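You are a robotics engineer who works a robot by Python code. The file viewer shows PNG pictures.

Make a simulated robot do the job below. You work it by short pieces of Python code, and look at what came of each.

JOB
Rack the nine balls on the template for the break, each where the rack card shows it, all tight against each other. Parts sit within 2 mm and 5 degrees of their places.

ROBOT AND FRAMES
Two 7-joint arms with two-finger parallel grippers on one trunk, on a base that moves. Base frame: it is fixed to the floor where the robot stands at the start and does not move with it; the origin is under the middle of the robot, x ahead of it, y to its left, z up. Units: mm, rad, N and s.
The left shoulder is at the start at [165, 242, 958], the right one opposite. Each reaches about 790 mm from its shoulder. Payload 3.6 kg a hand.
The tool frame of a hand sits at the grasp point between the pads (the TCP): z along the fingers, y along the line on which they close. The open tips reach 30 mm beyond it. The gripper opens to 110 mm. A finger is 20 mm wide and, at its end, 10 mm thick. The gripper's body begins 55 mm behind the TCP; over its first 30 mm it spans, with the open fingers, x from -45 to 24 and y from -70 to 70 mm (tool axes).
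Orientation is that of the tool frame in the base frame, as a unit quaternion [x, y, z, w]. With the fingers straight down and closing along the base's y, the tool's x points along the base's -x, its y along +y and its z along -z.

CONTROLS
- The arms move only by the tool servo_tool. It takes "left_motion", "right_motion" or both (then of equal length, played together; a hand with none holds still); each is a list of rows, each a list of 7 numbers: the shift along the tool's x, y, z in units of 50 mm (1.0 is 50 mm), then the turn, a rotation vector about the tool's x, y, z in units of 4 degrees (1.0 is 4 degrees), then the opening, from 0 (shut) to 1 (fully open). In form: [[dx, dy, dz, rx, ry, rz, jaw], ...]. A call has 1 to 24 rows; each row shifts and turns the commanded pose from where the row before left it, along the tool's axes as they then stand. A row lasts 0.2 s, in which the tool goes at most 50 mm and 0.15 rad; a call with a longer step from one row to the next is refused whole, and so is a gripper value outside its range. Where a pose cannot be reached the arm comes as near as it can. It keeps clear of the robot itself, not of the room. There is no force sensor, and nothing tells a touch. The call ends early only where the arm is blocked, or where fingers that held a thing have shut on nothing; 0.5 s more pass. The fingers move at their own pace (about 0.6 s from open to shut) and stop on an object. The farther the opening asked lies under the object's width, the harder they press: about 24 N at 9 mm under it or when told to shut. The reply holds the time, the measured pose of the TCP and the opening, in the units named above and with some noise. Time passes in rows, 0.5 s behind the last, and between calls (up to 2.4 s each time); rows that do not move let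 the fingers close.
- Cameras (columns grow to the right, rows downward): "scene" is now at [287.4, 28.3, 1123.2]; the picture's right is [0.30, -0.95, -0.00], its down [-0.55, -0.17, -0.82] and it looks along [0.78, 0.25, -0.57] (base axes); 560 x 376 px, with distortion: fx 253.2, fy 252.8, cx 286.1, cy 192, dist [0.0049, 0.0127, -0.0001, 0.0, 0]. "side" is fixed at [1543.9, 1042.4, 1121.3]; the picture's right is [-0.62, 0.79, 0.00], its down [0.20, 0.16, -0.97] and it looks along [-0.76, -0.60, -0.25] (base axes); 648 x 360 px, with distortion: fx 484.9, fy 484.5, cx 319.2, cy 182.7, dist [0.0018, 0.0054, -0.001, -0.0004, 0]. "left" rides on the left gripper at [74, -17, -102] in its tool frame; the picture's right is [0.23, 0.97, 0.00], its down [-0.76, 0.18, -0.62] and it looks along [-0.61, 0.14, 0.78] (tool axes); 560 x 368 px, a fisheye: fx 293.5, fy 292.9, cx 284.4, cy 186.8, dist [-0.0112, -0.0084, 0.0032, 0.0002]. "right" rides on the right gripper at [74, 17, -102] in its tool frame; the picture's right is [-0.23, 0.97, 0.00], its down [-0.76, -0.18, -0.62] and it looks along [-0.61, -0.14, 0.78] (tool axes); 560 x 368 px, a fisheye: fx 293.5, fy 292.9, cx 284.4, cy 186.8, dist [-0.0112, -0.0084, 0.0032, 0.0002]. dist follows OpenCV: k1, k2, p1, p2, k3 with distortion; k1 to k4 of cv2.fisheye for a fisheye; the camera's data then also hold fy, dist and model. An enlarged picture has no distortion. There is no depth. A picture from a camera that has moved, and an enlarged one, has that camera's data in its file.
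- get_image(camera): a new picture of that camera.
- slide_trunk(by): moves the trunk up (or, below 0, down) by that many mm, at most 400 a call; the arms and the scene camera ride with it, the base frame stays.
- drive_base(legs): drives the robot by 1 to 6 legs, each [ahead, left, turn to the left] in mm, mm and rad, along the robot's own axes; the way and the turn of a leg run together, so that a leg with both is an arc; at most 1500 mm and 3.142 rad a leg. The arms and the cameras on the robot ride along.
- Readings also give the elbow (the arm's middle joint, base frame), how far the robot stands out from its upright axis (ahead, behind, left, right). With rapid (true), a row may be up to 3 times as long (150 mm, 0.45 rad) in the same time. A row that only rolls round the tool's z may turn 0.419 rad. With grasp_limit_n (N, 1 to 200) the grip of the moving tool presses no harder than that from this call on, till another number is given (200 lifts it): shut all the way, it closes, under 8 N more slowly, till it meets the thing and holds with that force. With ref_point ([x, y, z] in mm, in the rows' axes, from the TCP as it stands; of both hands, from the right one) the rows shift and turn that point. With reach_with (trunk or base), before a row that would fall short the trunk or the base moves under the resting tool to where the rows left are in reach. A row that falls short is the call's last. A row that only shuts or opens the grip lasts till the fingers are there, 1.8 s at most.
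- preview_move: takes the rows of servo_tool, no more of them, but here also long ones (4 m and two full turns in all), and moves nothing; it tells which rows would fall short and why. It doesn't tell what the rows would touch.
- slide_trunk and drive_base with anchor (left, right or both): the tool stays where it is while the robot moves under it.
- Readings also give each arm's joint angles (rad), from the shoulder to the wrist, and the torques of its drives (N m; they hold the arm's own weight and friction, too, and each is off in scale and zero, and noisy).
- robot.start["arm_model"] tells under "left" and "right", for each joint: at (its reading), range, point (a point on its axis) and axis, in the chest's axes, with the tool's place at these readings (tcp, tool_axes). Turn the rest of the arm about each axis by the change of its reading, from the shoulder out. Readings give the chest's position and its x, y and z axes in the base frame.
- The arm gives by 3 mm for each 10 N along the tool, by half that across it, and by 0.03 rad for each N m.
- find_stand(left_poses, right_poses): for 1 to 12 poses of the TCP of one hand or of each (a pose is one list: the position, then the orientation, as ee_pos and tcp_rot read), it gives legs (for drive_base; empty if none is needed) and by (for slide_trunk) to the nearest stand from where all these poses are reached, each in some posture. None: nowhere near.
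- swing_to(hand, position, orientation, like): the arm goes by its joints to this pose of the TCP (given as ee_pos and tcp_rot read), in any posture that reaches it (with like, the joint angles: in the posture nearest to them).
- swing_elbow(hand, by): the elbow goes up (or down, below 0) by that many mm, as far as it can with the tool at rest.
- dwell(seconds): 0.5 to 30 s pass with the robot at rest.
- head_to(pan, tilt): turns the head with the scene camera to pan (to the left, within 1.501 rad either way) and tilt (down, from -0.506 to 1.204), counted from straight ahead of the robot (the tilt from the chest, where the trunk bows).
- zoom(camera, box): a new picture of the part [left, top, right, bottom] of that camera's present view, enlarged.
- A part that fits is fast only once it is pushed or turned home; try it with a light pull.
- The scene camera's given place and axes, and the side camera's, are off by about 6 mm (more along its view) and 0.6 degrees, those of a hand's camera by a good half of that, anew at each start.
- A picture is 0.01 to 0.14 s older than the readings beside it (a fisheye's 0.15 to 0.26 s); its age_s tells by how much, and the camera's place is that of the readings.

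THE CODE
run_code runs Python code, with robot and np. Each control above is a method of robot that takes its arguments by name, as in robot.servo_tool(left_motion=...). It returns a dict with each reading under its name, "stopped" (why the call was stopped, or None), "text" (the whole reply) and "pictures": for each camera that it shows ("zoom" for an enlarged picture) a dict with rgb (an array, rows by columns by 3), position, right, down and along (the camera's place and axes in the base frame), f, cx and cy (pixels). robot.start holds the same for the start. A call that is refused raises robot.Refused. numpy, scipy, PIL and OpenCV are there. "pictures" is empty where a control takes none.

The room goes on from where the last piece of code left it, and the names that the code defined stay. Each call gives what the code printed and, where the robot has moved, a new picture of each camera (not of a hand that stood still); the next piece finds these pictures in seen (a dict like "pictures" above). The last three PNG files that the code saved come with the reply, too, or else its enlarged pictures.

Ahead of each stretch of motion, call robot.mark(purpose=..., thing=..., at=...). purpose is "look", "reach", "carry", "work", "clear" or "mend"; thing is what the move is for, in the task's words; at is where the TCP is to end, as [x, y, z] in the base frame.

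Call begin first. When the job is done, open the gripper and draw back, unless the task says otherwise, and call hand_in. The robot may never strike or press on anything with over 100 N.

Request:
begin()

```text
The code runs in /workdir/runs/start0.
t: 0.0
left_ee_pos: [362.6, 266.6, 1055.0]
left_tcp_rot: [0.0, 1.0, 0.0, 0.0]
left_gripper_width: 109.9
left_joint angles: [2.96, 1.061, -1.573, 2.1, -1.791, 2.665, -3.011]
left_joint torques: [6.66, -4.91, 3.9, -3.57, 0.03, 0.11, -0.02]
left_elbow: [263.9, 499.2, 1107.0]
right_ee_pos: [409.5, -45.3, 1069.4]
right_tcp_rot: [0.0, 1.0, 0.001, -0.001]
right_gripper_width: 109.8
right_joint angles: [2.773, 0.344, -1.44, 1.723, -1.571, 2.257, -2.426]
right_joint torques: [9.17, 0.18, 4.41, -4.91, -0.01, 0.06, -0.03]
right_elbow: [378.6, -320.4, 1172.7]
trunk travel left (down, up): [-79.0, 684.0]
robot x, y, heading: [-2.0, -2.8, -0.004]
stands out: [468.0, 270.0, 564.0, 379.0]
chest position: [147.7, 1.3, 965.3]
chest axes: [[0.9134, 0.0, -0.407], [0.0, 1.0, -0.0001], [0.407, 0.0001, 0.9134]]
head pan, tilt: [0.309, 0.609]
at 0 s; pictures: scene, right, left, side
```

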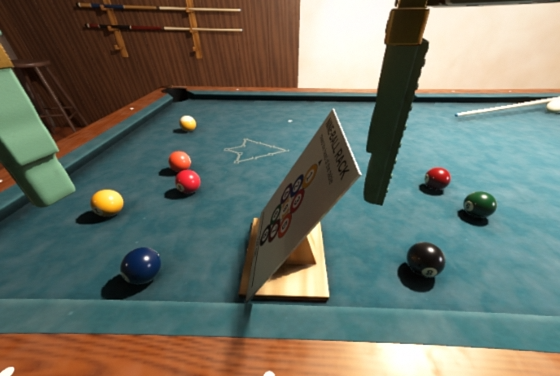

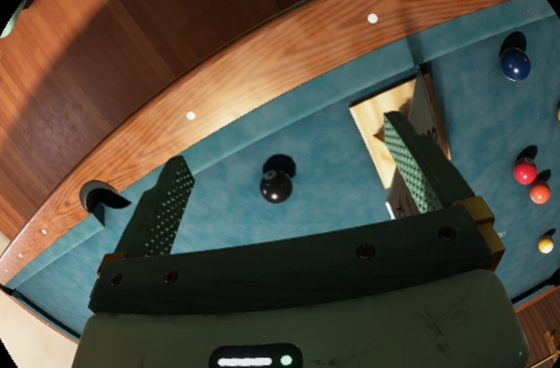

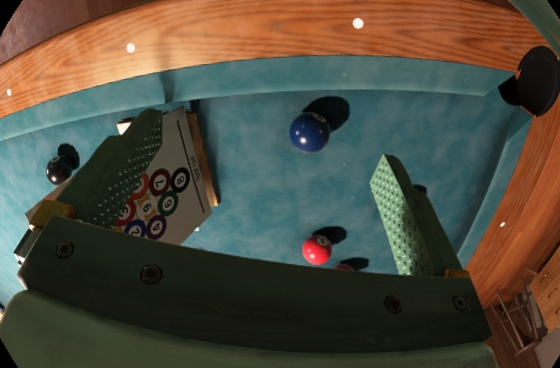

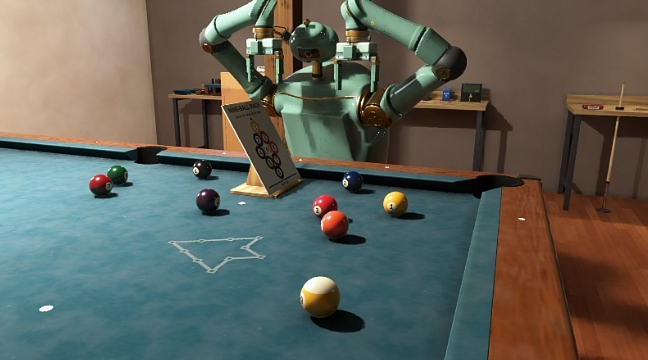

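```python
from PIL import Image
import cv2
print({k:(v if k not in('pictures',) else None) for k,v in robot.start.items() if k!='text'})
for c,p in robot.start['pictures'].items():
    print(c,{k:v for k,v in p.items() if k!='rgb'})
def sv(p,name):
    Image.fromarray(p['rgb']).save(name)
z1=robot.zoom(camera='side',box=[215,95,315,200])['pictures']['zoom']; sv(z1,'z1.png')
z2=robot.zoom(camera='side',box=[160,215,275,290])['pictures']['zoom']; sv(z2,'z2.png')
z3=robot.zoom(camera='left',box=[100,100,230,250])['pictures']['zoom']; sv(z3,'z3.png')
print({k:v for k,v in z1.items() if k!='rgb'}, z1['rgb'].shape)
```

```text
{'stopped': None, 't': 0.0, 'left_ee_pos': [362.6, 266.6, 1055.0], 'left_tcp_rot': [0.0, 1.0, 0.0, 0.0], 'left_gripper_width': 109.9, 'left_joint angles': [2.96, 1.061, -1.573, 2.1, -1.791, 2.665, -3.011], 'left_joint torques': [6.66, -4.91, 3.9, -3.57, 0.03, 0.11, -0.02], 'left_elbow': [263.9, 499.2, 1107.0], 'right_ee_pos': [409.5, -45.3, 1069.4], 'right_tcp_rot': [0.0, 1.0, 0.001, -0.001], 'right_gripper_width': 109.8, 'right_joint angles': [2.773, 0.344, -1.44, 1.723, -1.571, 2.257, -2.426], 'right_joint torques': [9.17, 0.18, 4.41, -4.91, -0.01, 0.06, -0.03], 'right_elbow': [378.6, -320.4, 1172.7], 'trunk travel left (down, up)': [-79.0, 684.0], 'robot x, y, heading': [-2.0, -2.8, -0.004], 'stands out': [468.0, 270.0, 564.0, 379.0], 'chest position': [147.7, 1.3, 965.3], 'chest axes': [[0.9134, 0.0, -0.407], [0.0, 1.0, -0.0001], [0.407, 0.0001, 0.9134]], 'head pan, tilt': [0.309, 0.609], 'pictures': None, 'arm_model': {'left': {'at': [2.96008, 1.06046, -1.57272, 2.10033, -1.79141, 2.66477, -3.00999], 'range': [[-1.15192, 2.96706], [-0.40143, 2.56563], [-2.56563, 2.56563], [0.03491, 2.51327], [-2.86234, 2.86234], [-2.86234, 2.86234], [-3.00197, 3.00197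]], 'point': [[19.2, 173.6, 0.1], [19.2, 241.6, 0.1], [27.5, 323.3, 45.1], [51.3, 499.6, 175.1], [64.4, 434.9, 245.6], [82.5, 266.0, 343.1], [105.0, 265.9, 292.9]], 'axis': [[0.0, -1.0, -0.0001], [-0.9837, -0.0001, 0.1799], [-0.0878, -0.8725, -0.4806], [0.9834, 0.001, -0.1816], [-0.0928, 0.8624, -0.4976], [-0.1009, 0.8589, 0.5022], [-0.4077, 0.0006, 0.9131]], 'slides': [False, False, False, False, False, False, False], 'tcp': [160.0, 265.9, 169.6], 'tool_axes': [[-0.9131, -0.0012, -0.4077], [-0.0008, 1.0, -0.001], [0.4077, -0.0006, -0.9131]]}, 'right': {'at': [2.77263, 0.34435, -1.43937, 1.72299, -1.57167, 2.25601, -2.42583], 'range': [[-1.15192, 2.96706], [-0.40143, 2.56563], [-2.56563, 2.56563], [0.03491, 2.51327], [-2.86234, 2.86234], [-2.86234, 2.86234], [-3.00197, 3.00197]], 'point': [[19.3, -173.8, 0.0], [19.3, -241.8, 0.0], [51.0, -273.4, 82.2], [125.0, -320.0, 284.5], [129.8, -235.8, 331.9], [119.4, -45.2, 375.4], [141.7, -45.2, 325.1]], 'axis': [[0.0, -1.0, -0.0001], [0.9329, 0.0001, -0.3601], [0.3389, -0.3376, 0.8781], [-0.9408, -0.1235, 0.3156], [-0.0533, 0.9736, 0.2222], [-0.3158, 0.6535, -0.6879], [0.4067, 0.0002, -0.9136]], 'slides': [False, False, False, False, False, False, False], 'tcp': [196.6, -45.1, 201.8], 'tool_axes': [[-0.9136, -0.0002, -0.4067], [-0.0002, 1.0, 0.0002], [0.4067, 0.0002, -0.9136]]}}}
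scene {'position': array([ 287.4,   28.3, 1123.2]), 'right': array([ 3.035e-01, -9.528e-01, -1.000e-04]), 'down': array([-0.546 , -0.1738, -0.8196]), 'along': array([ 0.7809,  0.2488, -0.573 ]), 'f': 253.2, 'cx': 286.1, 'cy': 192.0, 'fy': 252.8, 'dist': array([ 0.0049,  0.0127, -0.0001,  0.    ,  0.    ]), 'model': 'radial', 'age_s': 0.026}
right {'position': array([ 334.6,  -27.5, 1172.3]), 'right': array([2.275e-01, 9.738e-01, 4.000e-04]), 'down': array([ 0.7618, -0.1782,  0.6228]), 'along': array([ 0.6065, -0.1414, -0.7824]), 'f': 293.5, 'cx': 284.4, 'cy': 186.8, 'fy': 292.9, 'dist': array([-0.0112, -0.0084,  0.0032,  0.0002]), 'model': 'fisheye', 'age_s': 0.201}
left {'position': array([ 289. ,  248.1, 1155.8]), 'right': array([-2.289e-01,  9.735e-01, -4.000e-04]), 'down': array([0.7613, 0.1793, 0.623 ]), 'along': array([ 0.6066,  0.1423, -0.7822]), 'f': 293.5, 'cx': 284.4, 'cy': 186.8, 'fy': 292.9, 'dist': array([-0.0112, -0.0084,  0.0032,  0.0002]), 'model': 'fisheye', 'age_s': 0.233}
side {'position': array([1543.9, 1042.4, 1121.3]), 'right': array([-0.6166,  0.7873,  0.    ]), 'down': array([ 0.1995,  0.1563, -0.9673]), 'along': array([-0.7615, -0.5965, -0.2534]), 'f': 484.9, 'cx': 319.2, 'cy': 182.7, 'fy': 484.5, 'dist': array([ 0.0018,  0.0054, -0.001 , -0.0004,  0.    ]), 'model': 'radial', 'age_s': 0.081}
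{'position': array([1543.9, 1042.4, 1121.3]), 'right': array([-0.6166,  0.7873,  0.    ]), 'down': array([ 0.1995,  0.1563, -0.9673]), 'along': array([-0.7615, -0.5965, -0.2534]), 'f': 1657.1, 'cx': 509.0, 'cy': 299.8, 'age_s': 0.081} (359, 648, 3)
at 0 s; pictures: z1.png, z2.png, z3.png
```

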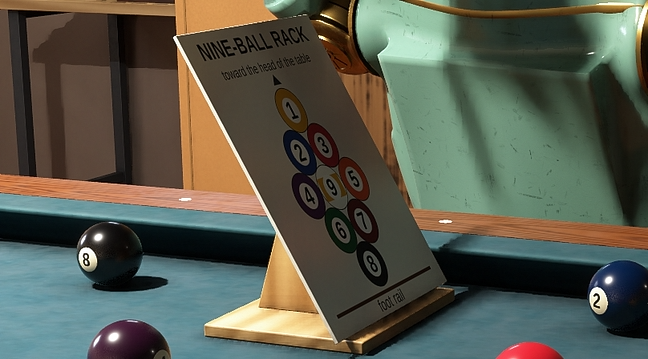

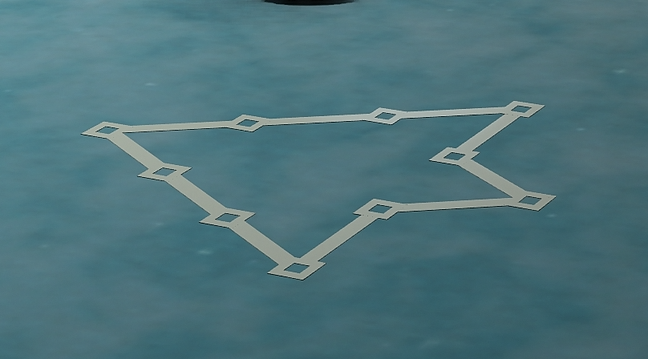

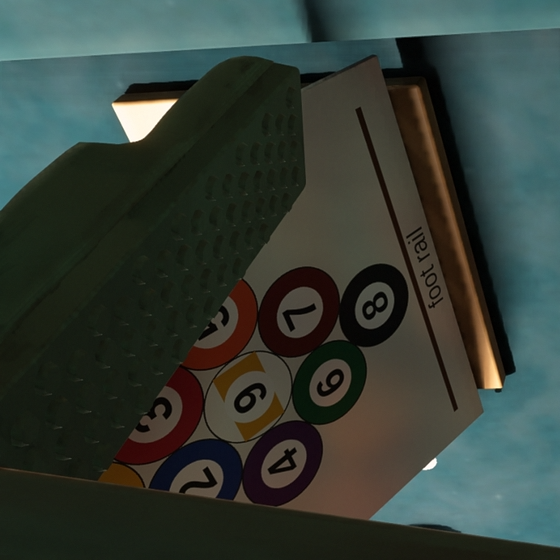

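```python
Z={}
def zoom(cam,box,name=None):
    p=robot.zoom(camera=cam,box=box)['pictures']['zoom']
    if name: Z[name]=p; sv(p,name+'.png')
    return p
p=zoom('scene',[215,125,300,180],'sc_tmpl'); print({k:v for k,v in p.items() if k!='rgb'}, p['rgb'].shape)
p=zoom('scene',[75,105,225,295],'sc_l')
p=zoom('scene',[395,155,510,290],'sc_r')
```

```text
{'position': array([ 287.4,   28.3, 1123.2]), 'right': array([ 3.035e-01, -9.528e-01, -1.000e-04]), 'down': array([-0.546 , -0.1738, -0.8196]), 'along': array([ 0.7809,  0.2488, -0.573 ]), 'f': 1668.3, 'cx': 468.3, 'cy': 448.1, 'age_s': 0.026} (375, 560, 3)
at 0 s; pictures: sc_tmpl.png, sc_l.png, sc_r.png
```

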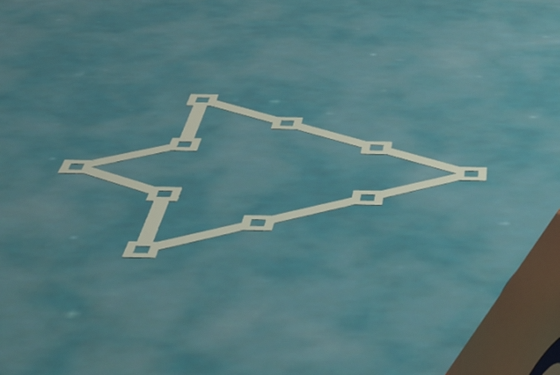

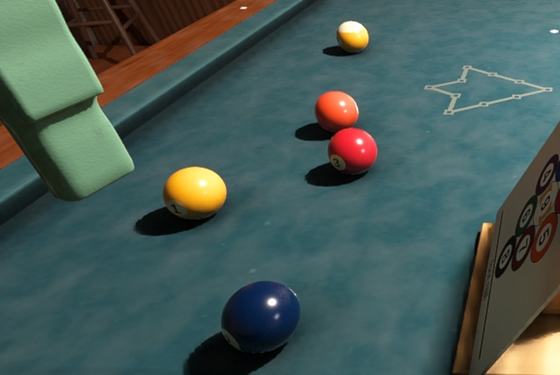

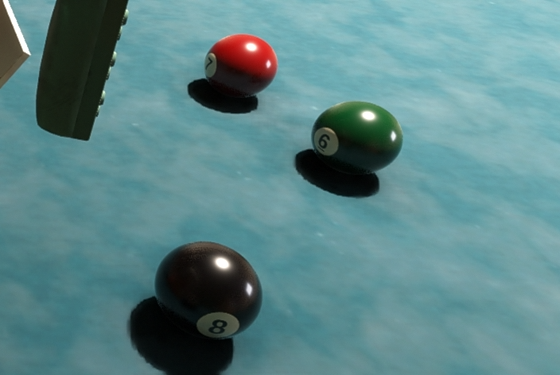

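```python
p=zoom('side',[80,145,230,225],'sd_l')
p=zoom('side',[290,160,440,250],'sd_r')
p=zoom('side',[270,265,380,335],'sd_9')
```

```text
at 0 s; pictures: sd_l.png, sd_r.png, sd_9.png
```

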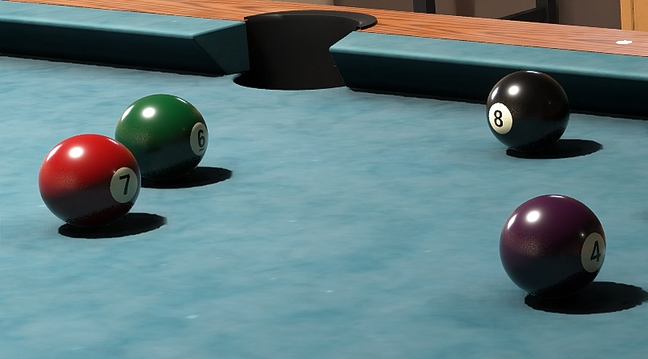

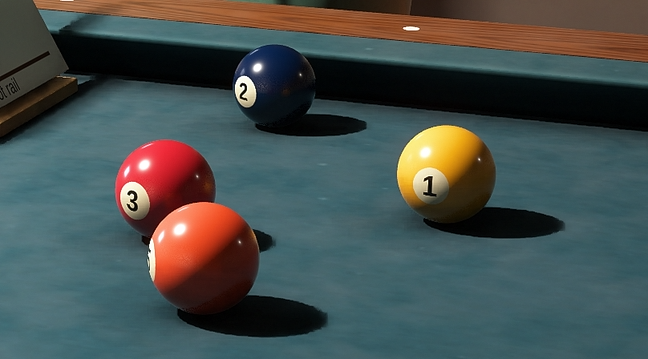

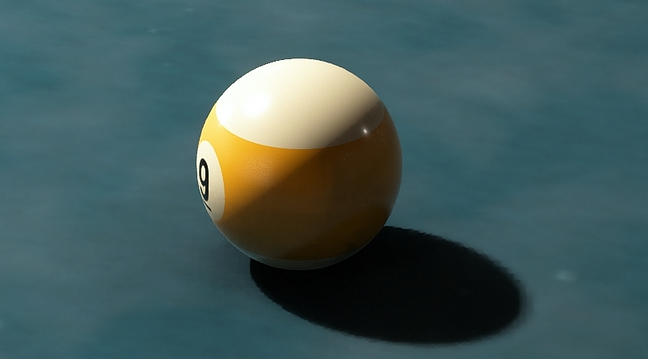

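```python
from scipy.spatial.transform import Rotation as Rot
from scipy.optimize import least_squares
from scipy import ndimage as ndi
np.set_printoptions(precision=2,suppress=True,linewidth=160)
def Rcam(p):
    R=np.stack([p['right'],p['down'],p['along']],1).astype(float)
    U,S,Vt=np.linalg.svd(R); return U@Vt
def Kof(p): return np.array([[p['f'],0,p['cx']],[0,p.get('fy',p['f']),p['cy']],[0,0,1.]])
def rays_c(p,uv):
    uv=np.asarray(uv,float).reshape(-1,1,2)
    if p.get('model')=='fisheye': n=cv2.fisheye.undistortPoints(uv,Kof(p),np.array(p['dist'],float))
    elif 'dist' in p and p['dist'] is not None: n=cv2.undistortPoints(uv,Kof(p),np.array(p['dist'],float))
    else: n=(uv-[p['cx'],p['cy']])/[p['f'],p.get('fy',p['f'])]
    n=n.reshape(-1,2); d=np.c_[n,np.ones(len(n))]
    return d/np.linalg.norm(d,axis=1,keepdims=True)
def rays(p,uv): return rays_c(p,uv)@Rcam(p).T
def proj(p,X):
    X=np.asarray(X,float).reshape(-1,3); c=(X-p['position'])@Rcam(p)
    return proj_c(p,c)
def proj_c(p,c):
    c=np.asarray(c,float).reshape(-1,3)
    if p.get('model')=='fisheye':
        r=np.hypot(c[:,0],c[:,1]); th=np.arctan2(r,c[:,2]); k=p['dist']
        td=th*(1+k[0]*th**2+k[1]*th**4+k[2]*th**6+k[3]*th**8)
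        n=c[:,:2]*(td/np.maximum(r,1e-9))[:,None]
    elif 'dist' in p and p['dist'] is not None:
        return cv2.projectPoints(c.reshape(-1,1,3),np.zeros(3),np.zeros(3),Kof(p),np.array(p['dist'],float))[0].reshape(-1,2)
    else: n=c[:,:2]/c[:,2:]
    return n*[p['f'],p.get('fy',p['f'])]+[p['cx'],p['cy']]
def tri(obs):
    A=np.zeros((3,3));b=np.zeros(3)
    for o,d in obs:
        M=np.eye(3)-np.outer(d,d);A+=M;b+=M@o
    X=np.linalg.solve(A,b)
    return X,[np.linalg.norm(np.cross(X-o,d)) for o,d in obs]
def onz(p,uv,z):
    d=rays(p,uv);o=p['position'];return o+d*((z-o[2])/d[:,2:3])
P0=robot.start['pictures']
sc={1:(107,203),2:(141,265),3:(188,182),5:(180,162),9:(188,123),7:(437,179),6:(480,205),8:(426,260)}
sd={1:(395,204),2:(352,181),3:(324,207),5:(335,224),9:(320,297),7:(101,185),6:(118,175),8:(202,169),4:(208,201)}
B0={}
for k in sc:
    X,e=tri([(P0['scene']['position'],rays(P0['scene'],sc[k])[0]),(P0['side']['position'],rays(P0['side'],sd[k])[0])]);B0[k]=X;print(k,X,np.array(e))
hs_sc=[(471,173.5),(367,197.5),(257.5,222.5),(141,249.5),(164,193.5),(76,166.5),(185,144.5),(203,100),(287.5,123),(376,147.5)]
hs_sd=[(107,130),(247,122.5),(384,116),(521,108.5),(454,156),(530,201),(379,208.5),(297,268),(228,217.5),(164,172)]
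H0=[]
for a,b in zip(hs_sc,hs_sd):
    X,e=tri([(Z['sc_tmpl']['position'],rays(Z['sc_tmpl'],a)[0]),(z2['position'],rays(z2,b)[0])]);H0.append(X);print(X,np.array(e))
H0=np.array(H0);print(np.linalg.norm(H0-np.roll(H0,1,0),axis=1))
```

```text
1 [585.22 520.22 790.41] [4.66 4.66]
2 [474.53 326.1  791.94] [6.18 6.18]
3 [710.82 408.82 790.69] [4.07 4.07]
5 [790.11 494.18 790.62] [1.12 1.12]
9 [1055.93  659.43  791.94] [1.75 1.75]
7 [ 923.44 -171.35  786.64] [4.79 4.79]
6 [ 834.49 -242.3   786.1 ] [4.62 4.62]
8 [ 635.22 -113.74  785.87] [5.79 5.79]
[1011.78  256.06  760.74] [2.07 2.07]
[970.56 295.6  761.02] [2.17 2.17]
[929.86 335.16 761.15] [2.22 2.22]
[887.99 374.58 761.49] [2.13 2.13]
[942.57 390.37 761.49] [1.62 1.62]
[955.82 445.77 761.47] [1.1 1.1]
[996.6  405.51 761.34] [1.22 1.22]
[1050.57  421.33  761.23] [0.56 0.56]
[1037.48  366.23  761.13] [0.96 0.96]
[1024.95  311.46  760.91] [1.73 1.73]
[56.94 57.12 56.76 57.5  56.82 56.96 57.31 56.24 56.63 56.19]
at 0 s; pictures: none, as the robot has not moved
```

```python
def ortho(p,z,xr,yr,res):
    xs=np.arange(xr[1],xr[0],-res);ys=np.arange(yr[1],yr[0],-res)
    X,Y=np.meshgrid(xs,ys,indexing='ij');Pw=np.c_[X.ravel(),Y.ravel(),np.full(X.size,z)]
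    c=(Pw-p['position'])@Rcam(p);uv=proj_c(p,c);uv[c[:,2]<=20]=-1e4
    uv=np.clip(uv,-1e4,1e4).astype(np.float32).reshape(X.shape+(2,))
    im=cv2.remap(p['rgb'],uv[...,0],uv[...,1],cv2.INTER_LINEAR)
    return im
def grid(im,xr,yr,res,step=200):
    im=im.copy()
    for x in range(int(np.ceil(xr[0]/step)*step),int(xr[1]),step):
        r=int((xr[1]-x)/res);cv2.line(im,(0,r),(im.shape[1],r),(128,128,128),1);cv2.putText(im,str(x),(2,r-2),0,.4,(255,255,0))
    for y in range(int(np.ceil(yr[0]/step)*step),int(yr[1]),step):
        c=int((yr[1]-y)/res);cv2.line(im,(c,0),(c,im.shape[0]),(128,128,128),1);cv2.putText(im,str(y),(c+2,12),0,.4,(255,255,0))
    return im
xr=(-100,1700);yr=(-700,1300)
Image.fromarray(grid(ortho(P0['scene'],800,xr,yr,2),xr,yr,2)).save('o1.png')
Image.fromarray(grid(ortho(P0['side'],800,xr,yr,2),xr,yr,2)).save('o2.png')
def qdown(yaw_deg):
    return (Rot.from_euler('z',yaw_deg,degrees=True)*Rot.from_quat([0,1,0,0])).as_quat().tolist()
for yaw in (0,):
    r=robot.find_stand(left_poses=[[1012,256,792]+qdown(yaw),[956,446,792]+qdown(yaw),[1037,366,792]+qdown(yaw),[1037,366,880]+qdown(yaw)])
    print(r['text'])
    r=robot.find_stand(left_poses=[[1056,659,792]+qdown(yaw)]);print(r['text'])
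    r=robot.find_stand(right_poses=[[923,-171,792]+qdown(yaw)]);print(r['text'])
    r=robot.find_stand(right_poses=[[1012,256,792]+qdown(yaw)]);print(r['text'])
    r=robot.find_stand(left_poses=[[790,494,792]+qdown(yaw)]);print(r['text'])
```

```text
legs: None
by: None
legs: [[525.0, 1050.0, 0.0], [0.0, 0.0, -1.047]]
by: 100.0
legs: [[225.0, -75.0, 0.0], [0.0, 0.0, 1.047]]
by: 200.0
legs: None
by: None
legs: [[150.0, 225.0, 0.0], [0.0, 0.0, -0.524]]
by: 200.0
at 0 s; pictures: scene, side, o1.png, o2.png
```

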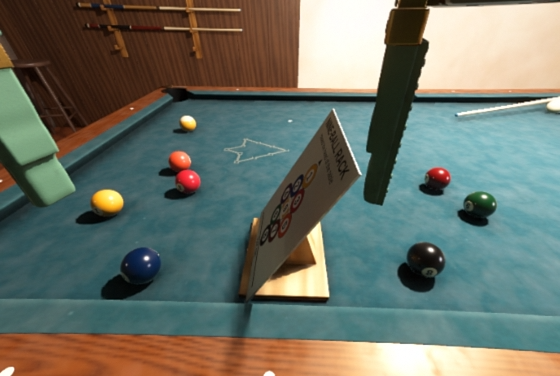

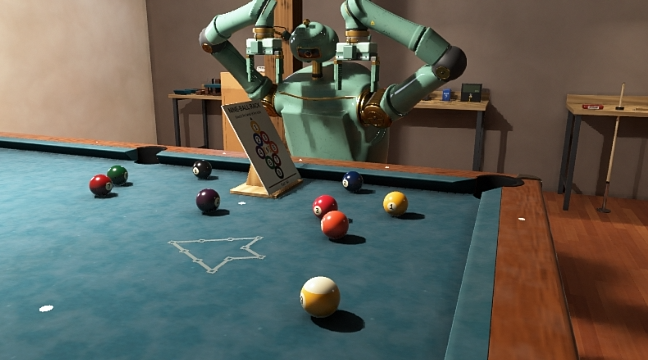

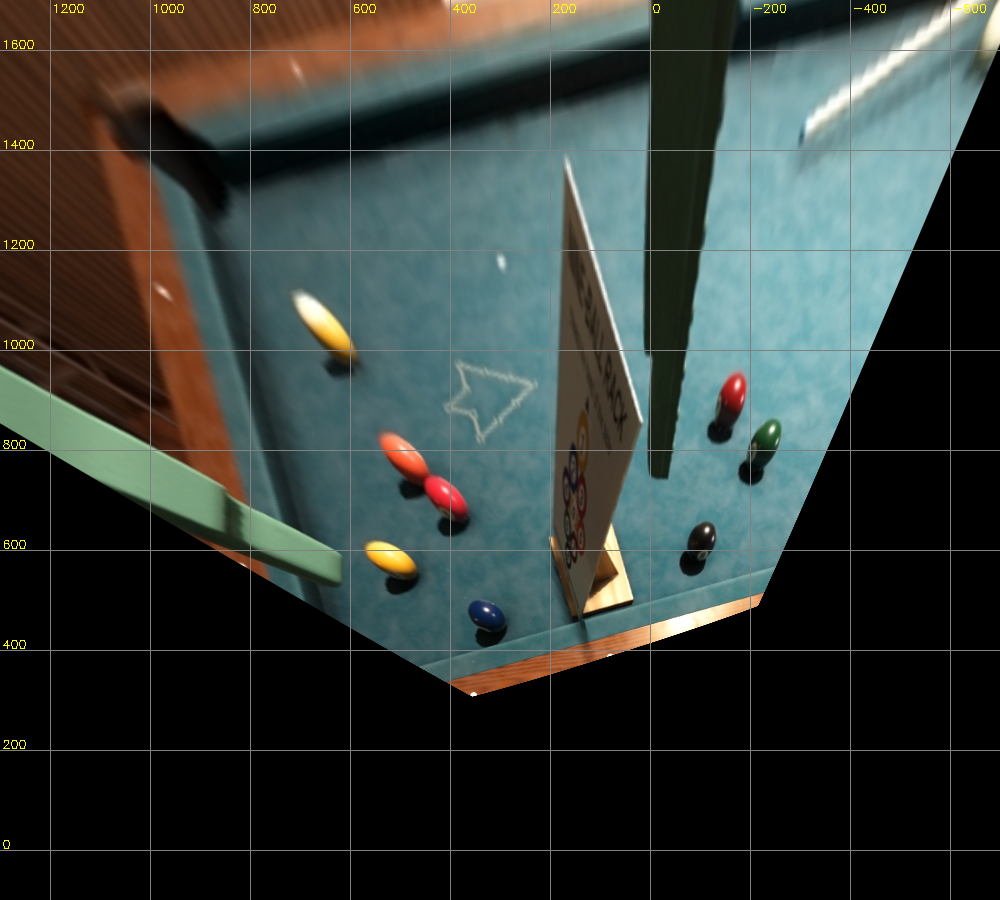

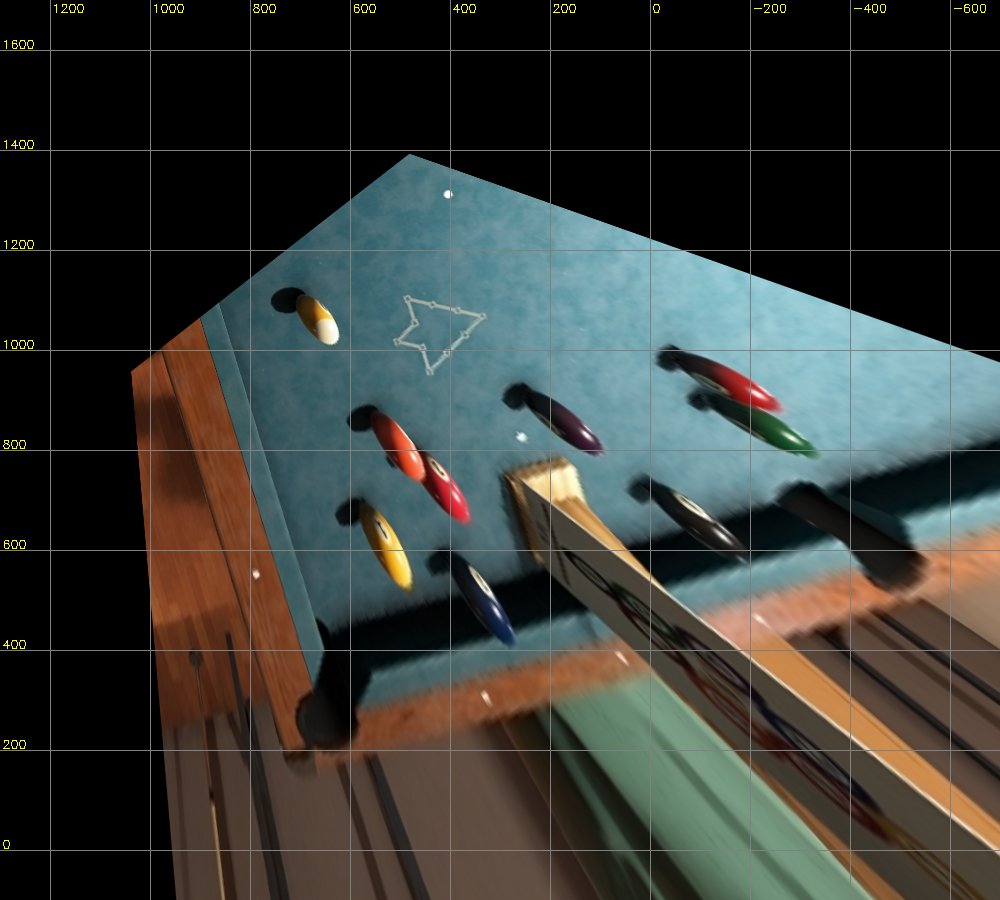

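```python
import time
S=robot.start
def pose(r,h): return np.array(r[h+'_ee_pos'],float),Rot.from_quat(r[h+'_tcp_rot'])
def row_to(p0,R0,p1,R1,jaw):
    return list(R0.inv().apply(np.array(p1)-p0)/50)+list(np.degrees((R0.inv()*R1).as_rotvec())/4)+[jaw]
pl,Rl=pose(S,'left')
for tgt in ([700,330,800],[740,330,800],[770,330,800]):
    t=time.time()
    r=robot.preview_move(left_motion=[row_to(pl,Rl,tgt,Rl,1)]);print(tgt,r['text'],time.time()-t)
    t=time.time();r=robot.find_stand(left_poses=[tgt+qdown(0)]);print(r['text'],time.time()-t)
p=zoom('side',[420,150,580,240],'sd_corner')
p=zoom('scene',[225,100,375,310],'sc_card')
p=zoom('side',[180,0,480,200],'sd_robot')
```

```text
[700, 330, 800] left hand would fall short: row 1 (row 1: joint 7 at its end (1 is at the shoulder); short by 166.0 mm and 0.0 rad; another posture of the arm reaches the last pose; with reach_with the robot looks for a place from which the rows are in reach) 0.1578984260559082
legs: [[75.0, -75.0, 0.0]]
by: 0.0 0.6558163166046143
[740, 330, 800] left hand would fall short: row 1 (row 1: joint 1, 7 at its end (1 is at the shoulder); short by 233.0 mm and 0.0 rad; another posture of the arm reaches the last pose; with reach_with the robot looks for a place from which the rows are in reach) 0.17897939682006836
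legs: [[75.0, 0.0, 0.0], [0.0, 0.0, -0.524]]
by: 0.0 0.627709150314331
[770, 330, 800] left hand would fall short: row 1 (row 1: joint 1, 7 at its end (1 is at the shoulder); short by 268.0 mm and 0.0 rad; the last pose is in reach with the trunk moved by -50.0 mm; with reach_with the robot looks for a place from which the rows are in reach) 0.20731687545776367
legs: [[75.0, 0.0, 0.0], [0.0, 0.0, -0.524]]
by: 0.0 0.6812188625335693
at 0 s; pictures: scene, side, sd_corner.png, sc_card.png, sd_robot.png
```

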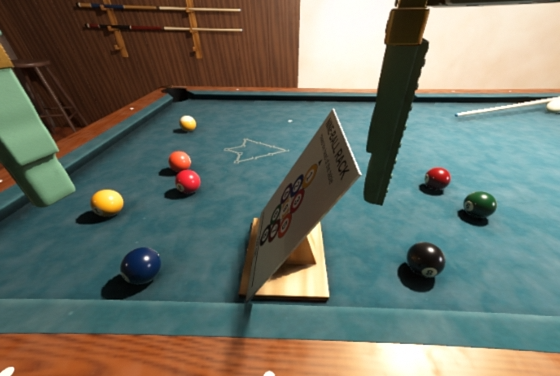

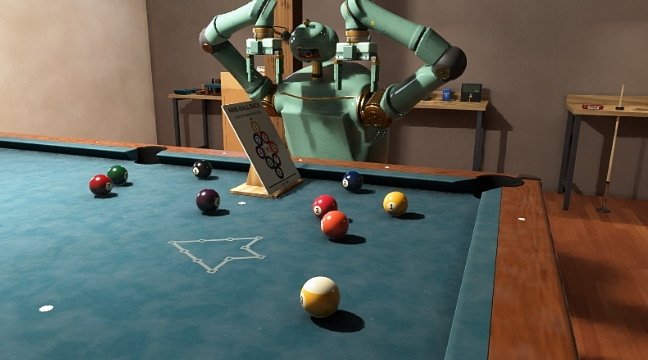

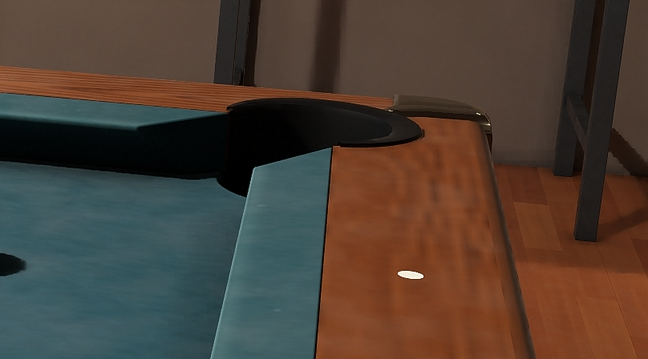

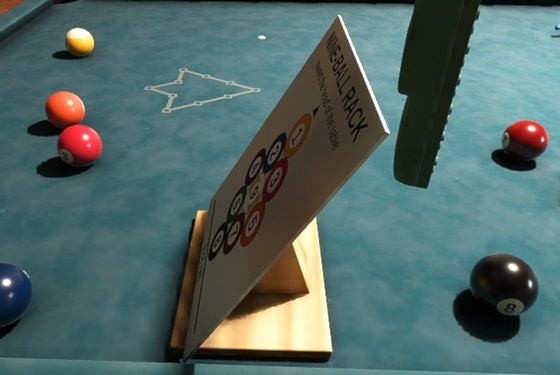

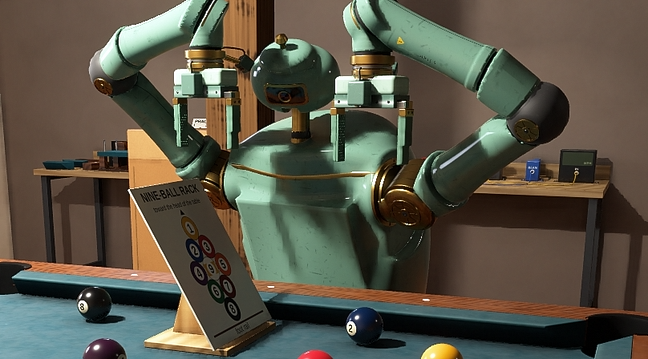

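```python
def T2(pa,a,pb,b): return tri([(pa['position'],rays(pa,a)[0]),(pb['position'],rays(pb,b)[0])])
ud=(H0[0]-H0[5])[:2];ud/=np.linalg.norm(ud);nd=np.array([-ud[1],ud[0]]);TH=np.arctan2(nd[1],nd[0]);print(ud,nd,TH,np.degrees(TH))
def nu(X):
    X=np.asarray(X,float);return np.concatenate([np.stack([X[...,:2]@nd,X[...,:2]@ud],-1),X[...,2:]],-1)
def xy(n,u,z=None):
    v=n*nd+u*ud;return v if z is None else np.r_[v,z]
card=[]
for a,b in [((338,15),(176,37)),((388,133),(306,15)),((186,361),(445,283)),((214,198),(337,342))]:
    X,e=T2(Z['sc_card'],a,z1,b);card.append(X);print('card',X,nu(X),e)
card=np.array(card)
print('side outer',nu(onz(P0['side'],[(0,133),(150,146),(300,157),(450,170)],803)))
print('side outer z',nu(onz(Z['sd_corner'],[(0,67),(200,83),(380,97)],803)))
print('foot outer',nu(onz(Z['sd_corner'],[(490,135),(530,358)],803)),nu(onz(P0['side'],[(572,358)],803)))
print('foot nose',nu(onz(Z['sd_corner'],[(254,168),(211,358)],798)))
print('side nose',nu(onz(Z['sd_corner'],[(0,117),(137,128)],798)))
print('left cam outer', nu(onz(P0['left'],[(0,63),(100,22),(170,3)],803)))
print('right cam outer', nu(onz(P0['right'],[(100,160),(200,72),(300,8)],803)))
B0[4]=onz(P0['side'],sd[4],788.5)[0]
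for k in sorted(B0): print(k,B0[k],nu(B0[k]))
print(nu(H0))
AM=robot.start['arm_model']
def fk(h,q):
    m=AM[h];R=np.eye(3);t=np.zeros(3);pts=[];axs=[]
    for i in range(7):
        p=np.array(m['point'][i]);a=np.array(m['axis'][i]);a=a/np.linalg.norm(a)
        pts.append(R@p+t);axs.append(R@a)
        th=q[i]-m['at'][i];K=np.array([[0,-a[2],a[1]],[a[2],0,-a[0]],[-a[1],a[0],0]])
        Ri=np.eye(3)+np.sin(th)*K+(1-np.cos(th))*K@K
        t=R@(p-Ri@p)+t;R=R@Ri
    return R@np.array(m['tcp'])+t,R@np.array(m['tool_axes']).T,np.array(pts),np.array(axs)
for h in ('left','right'):
    p,R,pts,ax=fk(h,np.zeros(7));print(h,p,'\n',R,'\n',pts,'\n',ax)
```

```text
[ 0.28 -0.96] [0.96 0.28] 0.2868670393165152 16.436270634249773
card [719.44  83.57 996.55] [713.69 123.41 996.55] [np.float64(1.862726512617805), np.float64(1.8627265126178674)]
card [519.32  21.78 994.85] [504.27 126.05 994.85] [np.float64(3.485951154557118), np.float64(3.4859511545572652)]
card [479.4  145.09 771.46] [500.86  -3.51 771.46] [np.float64(5.391225254961824), np.float64(5.3912252549621)]
card [681.1  204.7  774.74] [711.19  -3.62 774.74] [np.float64(1.7827109918874233), np.float64(1.7827109918874802)]
side outer [[ 375.83 1443.45  803.  ]
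 [ 384.05  650.97  803.  ]
 [ 363.05   64.4   803.  ]
 [ 373.83 -411.85  803.  ]]
side outer z [[ 365.7  -320.49  803.  ]
 [ 364.69 -463.23  803.  ]
 [ 362.58 -583.44  803.  ]]
foot outer [[ 447.28 -650.02  803.  ]
 [ 867.73 -649.58  803.  ]] [[1245.25 -648.24  803.  ]]
foot nose [[ 566.46 -513.19  798.  ]
 [ 907.01 -515.96  798.  ]]
side nose [[ 496.73 -344.81  798.  ]
 [ 492.87 -434.67  798.  ]]
left cam outer [[332.04 327.12 803.  ]
 [341.12  83.28 803.  ]
 [342.72 -20.94 803.  ]]
right cam outer [[359.36 514.44 803.  ]
 [346.93 267.1  803.  ]
 [341.05 115.39 803.  ]]
1 [585.22 520.22 790.41] [ 708.5  -333.37  790.41]
2 [474.53 326.1  791.94] [ 547.4  -178.51  791.94]
3 [710.82 408.82 790.69] [ 797.45 -190.99  790.69]
4 [840.87 157.58 788.5 ] [851.09  86.78 788.5 ]
5 [790.11 494.18 790.62] [ 897.65 -250.43  790.62]
6 [ 834.49 -242.3   786.1 ] [731.83 468.52 786.1 ]
7 [ 923.44 -171.35  786.64] [837.22 425.63 786.64]
8 [ 635.22 -113.74  785.87] [577.08 288.82 785.87]
9 [1055.93  659.43  791.94] [1199.36 -333.71  791.94]
[[1042.89   40.68  760.74]
 [1014.54   -8.9   761.02]
 [ 986.69  -58.36  761.15]
 [ 957.68 -108.01  761.49]
 [1014.51 -107.72  761.49]
 [1042.89 -157.11  761.47]
 [1070.61 -106.95  761.34]
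 [1126.85 -106.86  761.23]
 [1098.71  -57.71  761.13]
 [1071.19   -8.72  760.91]]
left [  19.54  241.71 -789.9 ] 
 [[-1.  0.  0.]
 [ 0.  1.  0.]
 [-0.  0. -1.]] 
 [[  19.2   173.6     0.1 ]
 [  19.2   241.6     0.11]
 [  19.18  241.6   -93.53]
 [  48.5   241.63 -311.91]
 [  19.47  241.62 -404.02]
 [  19.53  241.57 -599.88]
 [  19.49  241.63 -654.89]] 
 [[ 0.   -1.   -0.  ]
 [ 1.   -0.    0.  ]
 [-0.   -0.    1.  ]
 [-0.   -1.   -0.  ]
 [-0.    0.    1.  ]
 [-0.   -0.87  0.5 ]
 [-0.   -0.    1.  ]]
right [  19.96 -241.67 -790.09] 
 [[-1.  0.  0.]
 [ 0.  1.  0.]
 [-0.  0. -1.]] 
 [[  19.3  -173.8     0.  ]
 [  19.3  -241.8    -0.01]
 [  19.39 -241.79  -93.61]
 [  48.63 -241.74 -312.05]
 [  19.55 -241.77 -404.32]
 [  19.72 -241.73 -600.1 ]
 [  19.83 -241.77 -655.12]] 
 [[ 0.   -1.   -0.  ]
 [-1.    0.   -0.  ]
 [ 0.    0.   -1.  ]
 [-0.   -1.   -0.  ]
 [ 0.    0.   -1.  ]
 [ 0.   -0.87 -0.5 ]
 [ 0.    0.   -1.  ]]
at 0 s; pictures: none, as the robot has not moved
```

```python
# table azimuth: 0 = +n (across the table), +90 = -u (toward the foot)
def Rtool(yaw,lean=0,laz=None):
    if laz is None: laz=yaw
    R=Rot.from_euler('z',TH+np.radians(yaw))*Rot.from_quat([0,1,0,0])
    a=TH+np.radians(laz);ax=np.array([np.sin(a),-np.cos(a),0])
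    return Rot.from_rotvec(ax*np.radians(lean))*R
print(Rtool(0,30).as_matrix())
D=57.15;hh=D*np.sqrt(3)/2
IJ={1:(0,0),2:(1,0),3:(0,1),4:(2,0),9:(1,1),5:(0,2),6:(2,1),7:(1,2),8:(2,2),'L':(3,0),'R':(0,3)}
SP={k:(1042.8+(i-j)*D/2,40.7-(i+j)*hh) for k,(i,j) in IJ.items()}
def P7(n,u,z,R,off=17):
    return list(xy(n,u,z)-R.apply([0,0,off]))+list(R.as_quat())
def fs(**k):
    r=robot.find_stand(**k)
    if r['legs'] is None: print(None);return r
    L=np.array(r['legs']).reshape(-1,3).sum(0);print(r['legs'],r['by'],'n,u',nu(L[:2]),'rel',np.degrees(L[2]-TH));return r
for lean in (45,40,35,30,25,20,15,10):
    print(lean,end=' ');fs(right_poses=[P7(*SP[6],790,Rtool(0,lean))])
for lean in (45,40,35,30,25):
    print(lean,end=' ');fs(right_poses=[P7(*SP[6],790,Rtool(10,lean)),P7(*SP[8],790,Rtool(10,lean)),P7(837,425,790,Rtool(-45,lean)),P7(732,468,790,Rtool(-55,lean))])
```

```text
[[-0.83 -0.28  0.48]
 [-0.25  0.96  0.14]
 [-0.5   0.   -0.87]]
45 [[150.0, 75.0, 0.0], [0.0, 0.0, 1.571]] 100.0 n,u [165.09 -29.49] rel 73.57539898080256
40 [[150.0, 75.0, 0.0], [0.0, 0.0, 1.571]] 100.0 n,u [165.09 -29.49] rel 73.57539898080256
35 [[600.0, 1050.0, 0.0]] 100.0 n,u [ 872.58 -837.32] rel -16.436270634249773
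30 [[600.0, 1050.0, 0.0]] 100.0 n,u [ 872.58 -837.32] rel -16.436270634249773
25 [[600.0, 1050.0, 0.0]] 100.0 n,u [ 872.58 -837.32] rel -16.436270634249773
20 [[600.0, 1050.0, 0.0]] 100.0 n,u [ 872.58 -837.32] rel -16.436270634249773
15 [[600.0, 1050.0, 0.0]] 100.0 n,u [ 872.58 -837.32] rel -16.436270634249773
10 [[600.0, 1050.0, 0.0]] 100.0 n,u [ 872.58 -837.32] rel -16.436270634249773
45 [[150.0, 75.0, 0.0], [0.0, 0.0, 1.571]] 100.0 n,u [165.09 -29.49] rel 73.57539898080256
40 [[150.0, 0.0, 0.0], [0.0, 0.0, 1.571]] 100.0 n,u [143.87  42.44] rel 73.57539898080256
35 [[150.0, 0.0, 0.0], [0.0, 0.0, 1.571]] 100.0 n,u [143.87  42.44] rel 73.57539898080256
30 [[150.0, 75.0, 0.0], [0.0, 0.0, 1.571]] 100.0 n,u [165.09 -29.49] rel 73.57539898080256
25 [[150.0, 75.0, 0.0], [0.0, 0.0, 1.571]] 100.0 n,u [165.09 -29.49] rel 73.57539898080256
at 0 s; pictures: scene, side
```

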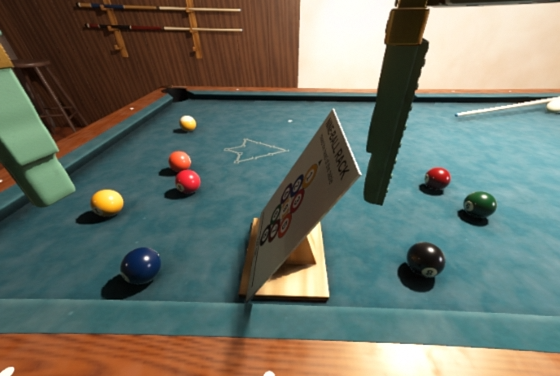

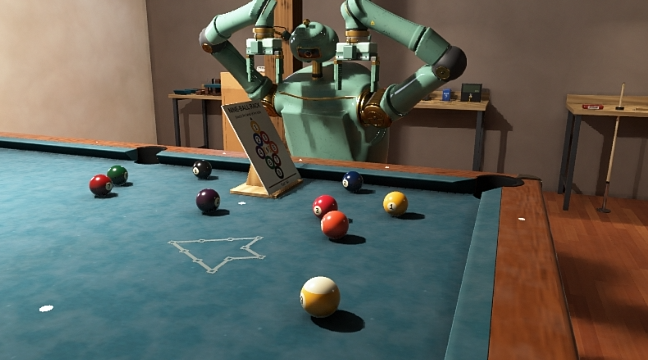

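```python
def high(n,u,z): return list(xy(n,u,z))+list(Rot.from_euler('z',90,degrees=True).as_quat())
for zz in (1880,1980):
  for lean in (40,35,30,25,20):
    print(zz,lean,end=' ');fs(right_poses=[P7(*SP[6],790,Rtool(10,lean)),P7(*SP[8],790,Rtool(10,lean)),P7(837,425,790,Rtool(-45,35)),high(420,-60,zz)])
for zz in (1880,):
  for lean in (40,35,30,25,20):
    print('foot',zz,lean,end=' ');fs(right_poses=[P7(*SP[1],790,Rtool(-90,lean)),P7(851,87,790,Rtool(-95,40)),P7(1199,-334,790,Rtool(-60,0)),high(960,-580,zz)])
```

```text
1880 40 [[150.0, 225.0, 0.0], [0.0, 0.0, 1.047]] 200.0 n,u [ 207.53 -173.36] rel 43.55241051594742
1880 35 [[150.0, 225.0, 0.0], [0.0, 0.0, 1.047]] 200.0 n,u [ 207.53 -173.36] rel 43.55241051594742
1880 30 [[150.0, 225.0, 0.0], [0.0, 0.0, 1.047]] 200.0 n,u [ 207.53 -173.36] rel 43.55241051594742
1880 25 None
1880 20 None
1980 40 None
1980 35 None
1980 30 None
1980 25 None
1980 20 None
foot 1880 40 [[750.0, 1050.0, 0.0]] 200.0 n,u [1016.45 -794.88] rel -16.436270634249773
foot 1880 35 [[750.0, 1050.0, 0.0]] 200.0 n,u [1016.45 -794.88] rel -16.436270634249773
foot 1880 30 [[750.0, 1050.0, 0.0]] 200.0 n,u [1016.45 -794.88] rel -16.436270634249773
foot 1880 25 [[750.0, 1050.0, 0.0]] 200.0 n,u [1016.45 -794.88] rel -16.436270634249773
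foot 1880 20 [[750.0, 1050.0, 0.0]] 200.0 n,u [1016.45 -794.88] rel -16.436270634249773
at 0 s; pictures: scene, side
```

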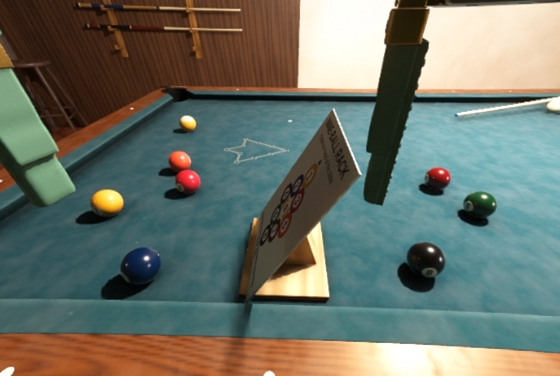

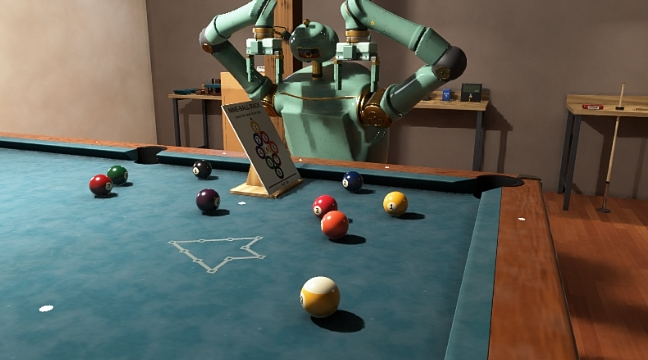

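```python
RB=D/2;ZT=762.0
def zoom_at(cam,X,rad,full=None,minw=None):
    if full is None: full=robot.get_image(camera=cam)['pictures'][cam]
    H,W=full['rgb'].shape[:2]
    X=np.asarray(X,float);d=X-full['position'];dist=np.linalg.norm(d);d/=dist
    e1=np.cross(d,full['right']);e1/=np.linalg.norm(e1);e2=np.cross(d,e1)
    a=np.linspace(0,2*np.pi,24);uv=proj(full,X+rad*(np.outer(np.cos(a),e1)+np.outer(np.sin(a),e2)))
    lo=uv.min(0);hi=uv.max(0);c=(lo+hi)/2;hw=np.maximum((hi-lo)/2,minw or H/12)
    box=[max(0,c[0]-hw[0]),max(0,c[1]-hw[1]),min(W,c[0]+hw[0]),min(H,c[1]+hw[1])]
    r=robot.zoom(camera=cam,box=[int(round(b)) for b in box]);p=r['pictures']['zoom'];p['full']={k:v for k,v in full.items() if k!='rgb'};p['cam']=cam
    return p
def cone_pts(d,al,ph):
    e1=np.cross(d,[0.1,1,0.05]);e1/=np.linalg.norm(e1);e2=np.cross(d,e1)
    al=np.asarray(al)[...,None];ph=np.asarray(ph)[...,None]
    return np.cos(al)*d+np.sin(al)*(np.cos(ph)*e1+np.sin(ph)*e2)
rng=np.random.default_rng(0)
def fit_ball(p,X,span=0.5,rtol=0.08):
    im=cv2.GaussianBlur(np.sqrt(p['rgb'].astype(np.float32)+4)*16,(0,0),1.0);H,W=im.shape[:2]
    lin=cv2.GaussianBlur(p['rgb'].astype(np.float32),(0,0),0.8)
    c=(np.asarray(X,float)-p['position'])@Rcam(p);dist=np.linalg.norm(c);d=c/dist;al0=al=np.arcsin(RB/dist)
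    ph=np.linspace(0,2*np.pi,240,endpoint=False);px=1/p['f']
    def edges(img,d,al,w,kmax):
        aa=np.arange(al-w,al+w,px*0.4);A,PH=np.meshgrid(aa,ph);V=cone_pts(d,A,PH)
        uv=proj_c(p,V.reshape(-1,3)).astype(np.float32).reshape(A.shape+(2,))
        s=cv2.remap(img,uv[...,0],uv[...,1],cv2.INTER_CUBIC,borderMode=cv2.BORDER_REPLICATE)
        g=np.linalg.norm(np.gradient(s,axis=1),axis=2)/0.4
        g[(uv[...,0]<2)|(uv[...,1]<2)|(uv[...,0]>W-3)|(uv[...,1]>H-3)]=0
        out=[];idx=[];st=[]
        for i in range(len(ph)):
            gi=g[i];m=np.where((gi[1:-1]>gi[:-2])&(gi[1:-1]>=gi[2:])&(gi[1:-1]>3))[0]+1
            for j in m[np.argsort(-gi[m])][:kmax]:
                o=0.5*(gi[j-1]-gi[j+1])/(gi[j-1]-2*gi[j]+gi[j+1]-1e-9)
                out.append(aa[j]+o*px*0.4);idx.append(i);st.append(gi[j])
        idx=np.array(idx);return cone_pts(d,np.array(out),ph[idx]),idx,np.array(st)
    V,idx,st=edges(im,d,al,al*span,3);best=(-1,d,al);w=np.minimum(st,15)
    for it in range(2500):
        s=rng.choice(len(V),3,replace=False)
        try: m=np.linalg.solve(V[s],np.ones(3))
        except Exception: continue
        nm=np.linalg.norm(m)
        if nm<=1: continue
        a=np.arccos(1/nm)
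        if abs(a/al0-1)>rtol: continue
        r=np.abs(np.arccos(np.clip(V@m/nm,-1,1))-a)/px;scv=(w*(r<1.2)).sum()
        if scv>best[0]: best=(scv,m/nm,a)
    _,d,al=best
    for it in range(2):
        V,idx,st=edges(lin,d,al,3*px,1)
        f=lambda x:(np.arccos(np.clip(V@(x/np.linalg.norm(x)),-1,1))-np.arcsin(RB/np.linalg.norm(x)))/px
        s=least_squares(f,d*RB/np.sin(al),loss='cauchy',f_scale=0.4);x=s.x;d=x/np.linalg.norm(x);al=np.arcsin(RB/np.linalg.norm(x))
    inl=np.abs(s.fun)<0.8
    vis=p['rgb'].copy()
    for q in proj_c(p,V[inl]): cv2.circle(vis,(int(round(q[0])),int(round(q[1]))),1,(255,0,255),-1)
    dw=Rcam(p)@d
    return dict(d=dw,dist=np.linalg.norm(x),o=p['position'].copy(),X=p['position']+Rcam(p)@x,n=int(inl.sum()),vis=vis,full=p.get('full'),cam=p.get('cam'))
def tile(ims,name,w=300,cols=4):
    t=[cv2.resize(i,(w,int(w*i.shape[0]/i.shape[1])),interpolation=cv2.INTER_AREA) for i in ims];h=max(i.shape[0] for i in t);cols=min(cols,len(t))
    out=np.zeros((h*((len(t)+cols-1)//cols),w*cols,3),np.uint8)
    for k,i in enumerate(t): out[(k//cols)*h:(k//cols)*h+i.shape[0],(k%cols)*w:(k%cols+1)*w]=i
    Image.fromarray(out).save(name)
OB={}
for cam,ks in (('side',range(1,10)),('scene',[1,2,3,5,6,7,8,9]),('right',[8,2,3,5,9])):
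    vs=[]
    for k in ks:
        f=fit_ball(zoom_at(cam,B0[k],50),B0[k]);OB[cam,k]=f;vs.append(f['vis'])
        print(cam,k,f['n'],f['X'],'on plane',f['o']+f['d']*(ZT+RB-f['o'][2])/f['d'][2],f['o'])
    tile(vs,'fit_'+cam+'.png',cols=3)
for i in range(4):
    r=robot.get_image(camera='right');print({k:v for k,v in r.items() if k in('right_ee_pos','right_tcp_rot','robot x, y, heading','t')},r['pictures']['right']['position'],r['pictures']['right']['along']*100)
```

```text
side 1 226 [581.66 515.48 787.15] on plane [591.51 520.87 790.58] [1543.9 1042.4 1121.3]
side 2 181 [471.22 318.78 786.77] on plane [483.42 327.01 790.58] [1543.9 1042.4 1121.3]
side 3 178 [706.56 403.96 786.87] on plane [715.84 411.04 790.58] [1543.9 1042.4 1121.3]
side 4 192 [836.69 152.36 787.9 ] on plane [842.37 159.51 790.58] [1543.9 1042.4 1121.3]
side 5 203 [789.99 492.32 788.52] on plane [794.64 495.71 790.58] [1543.9 1042.4 1121.3]
side 6 169 [ 836.71 -246.08  789.48] on plane [ 839.05 -241.81  790.58] [1543.9 1042.4 1121.3]
side 7 191 [ 924.62 -174.92  789.83] on plane [ 926.   -172.19  790.58] [1543.9 1042.4 1121.3]
side 8 186 [ 634.81 -119.84  788.65] on plane [ 640.08 -113.11  790.58] [1543.9 1042.4 1121.3]
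side 9 213 [1050.08  657.46  789.23] on plane [1052.09  659.02  790.58] [1543.9 1042.4 1121.3]
scene 1 240 [585.01 526.61 790.68] on plane [585.1  526.77 790.58] [ 287.4   28.3 1123.2]
scene 2 218 [473.29 334.55 788.72] on plane [472.26 332.86 790.58] [ 287.4   28.3 1123.2]
scene 3 213 [710.98 415.02 790.1 ] on plane [710.38 414.47 790.58] [ 287.4   28.3 1123.2]
scene 5 194 [792.24 499.24 790.03] on plane [791.42 498.47 790.58] [ 287.4   28.3 1123.2]
scene 6 237 [ 829.13 -237.12  785.59] on plane [ 821.13 -233.2   790.58] [ 287.4   28.3 1123.2]
scene 7 228 [ 918.64 -168.21  785.36] on plane [ 908.89 -165.18  790.58] [ 287.4   28.3 1123.2]
scene 8 177 [ 630.47 -107.96  785.57] on plane [ 625.38 -105.94  790.58] [ 287.4   28.3 1123.2]
scene 9 229 [1055.15  659.23  790.18] on plane [1054.24  658.48  790.58] [ 287.4   28.3 1123.2]
right 8 178 [ 633.8  -111.62  783.43] on plane [ 628.3  -110.08  790.58] [ 334.6  -27.5 1172.3]
right 2 183 [473.2  331.18 780.2 ] on plane [469.53 321.69 790.58] [ 334.6  -27.5 1172.3]
right 3 230 [710.01 412.15 783.78] on plane [703.44 404.47 790.58] [ 334.6  -27.5 1172.3]
right 5 214 [790.04 496.19 784.08] on plane [782.42 487.42 790.58] [ 334.6  -27.5 1172.3]
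right 9 233 [1052.48  659.02  783.86] on plane [1040.08  647.16  790.58] [ 334.6  -27.5 1172.3]
{} [ 334.6  -27.5 1172.3] [ 60.65 -14.14 -78.24]
{} [ 334.6  -27.5 1172.3] [ 60.65 -14.14 -78.24]
{} [ 334.6  -27.5 1172.3] [ 60.65 -14.14 -78.24]
{} [ 334.6  -27.5 1172.3] [ 60.65 -14.14 -78.24]
at 0 s; pictures: fit_side.png, fit_scene.png, fit_right.png
```

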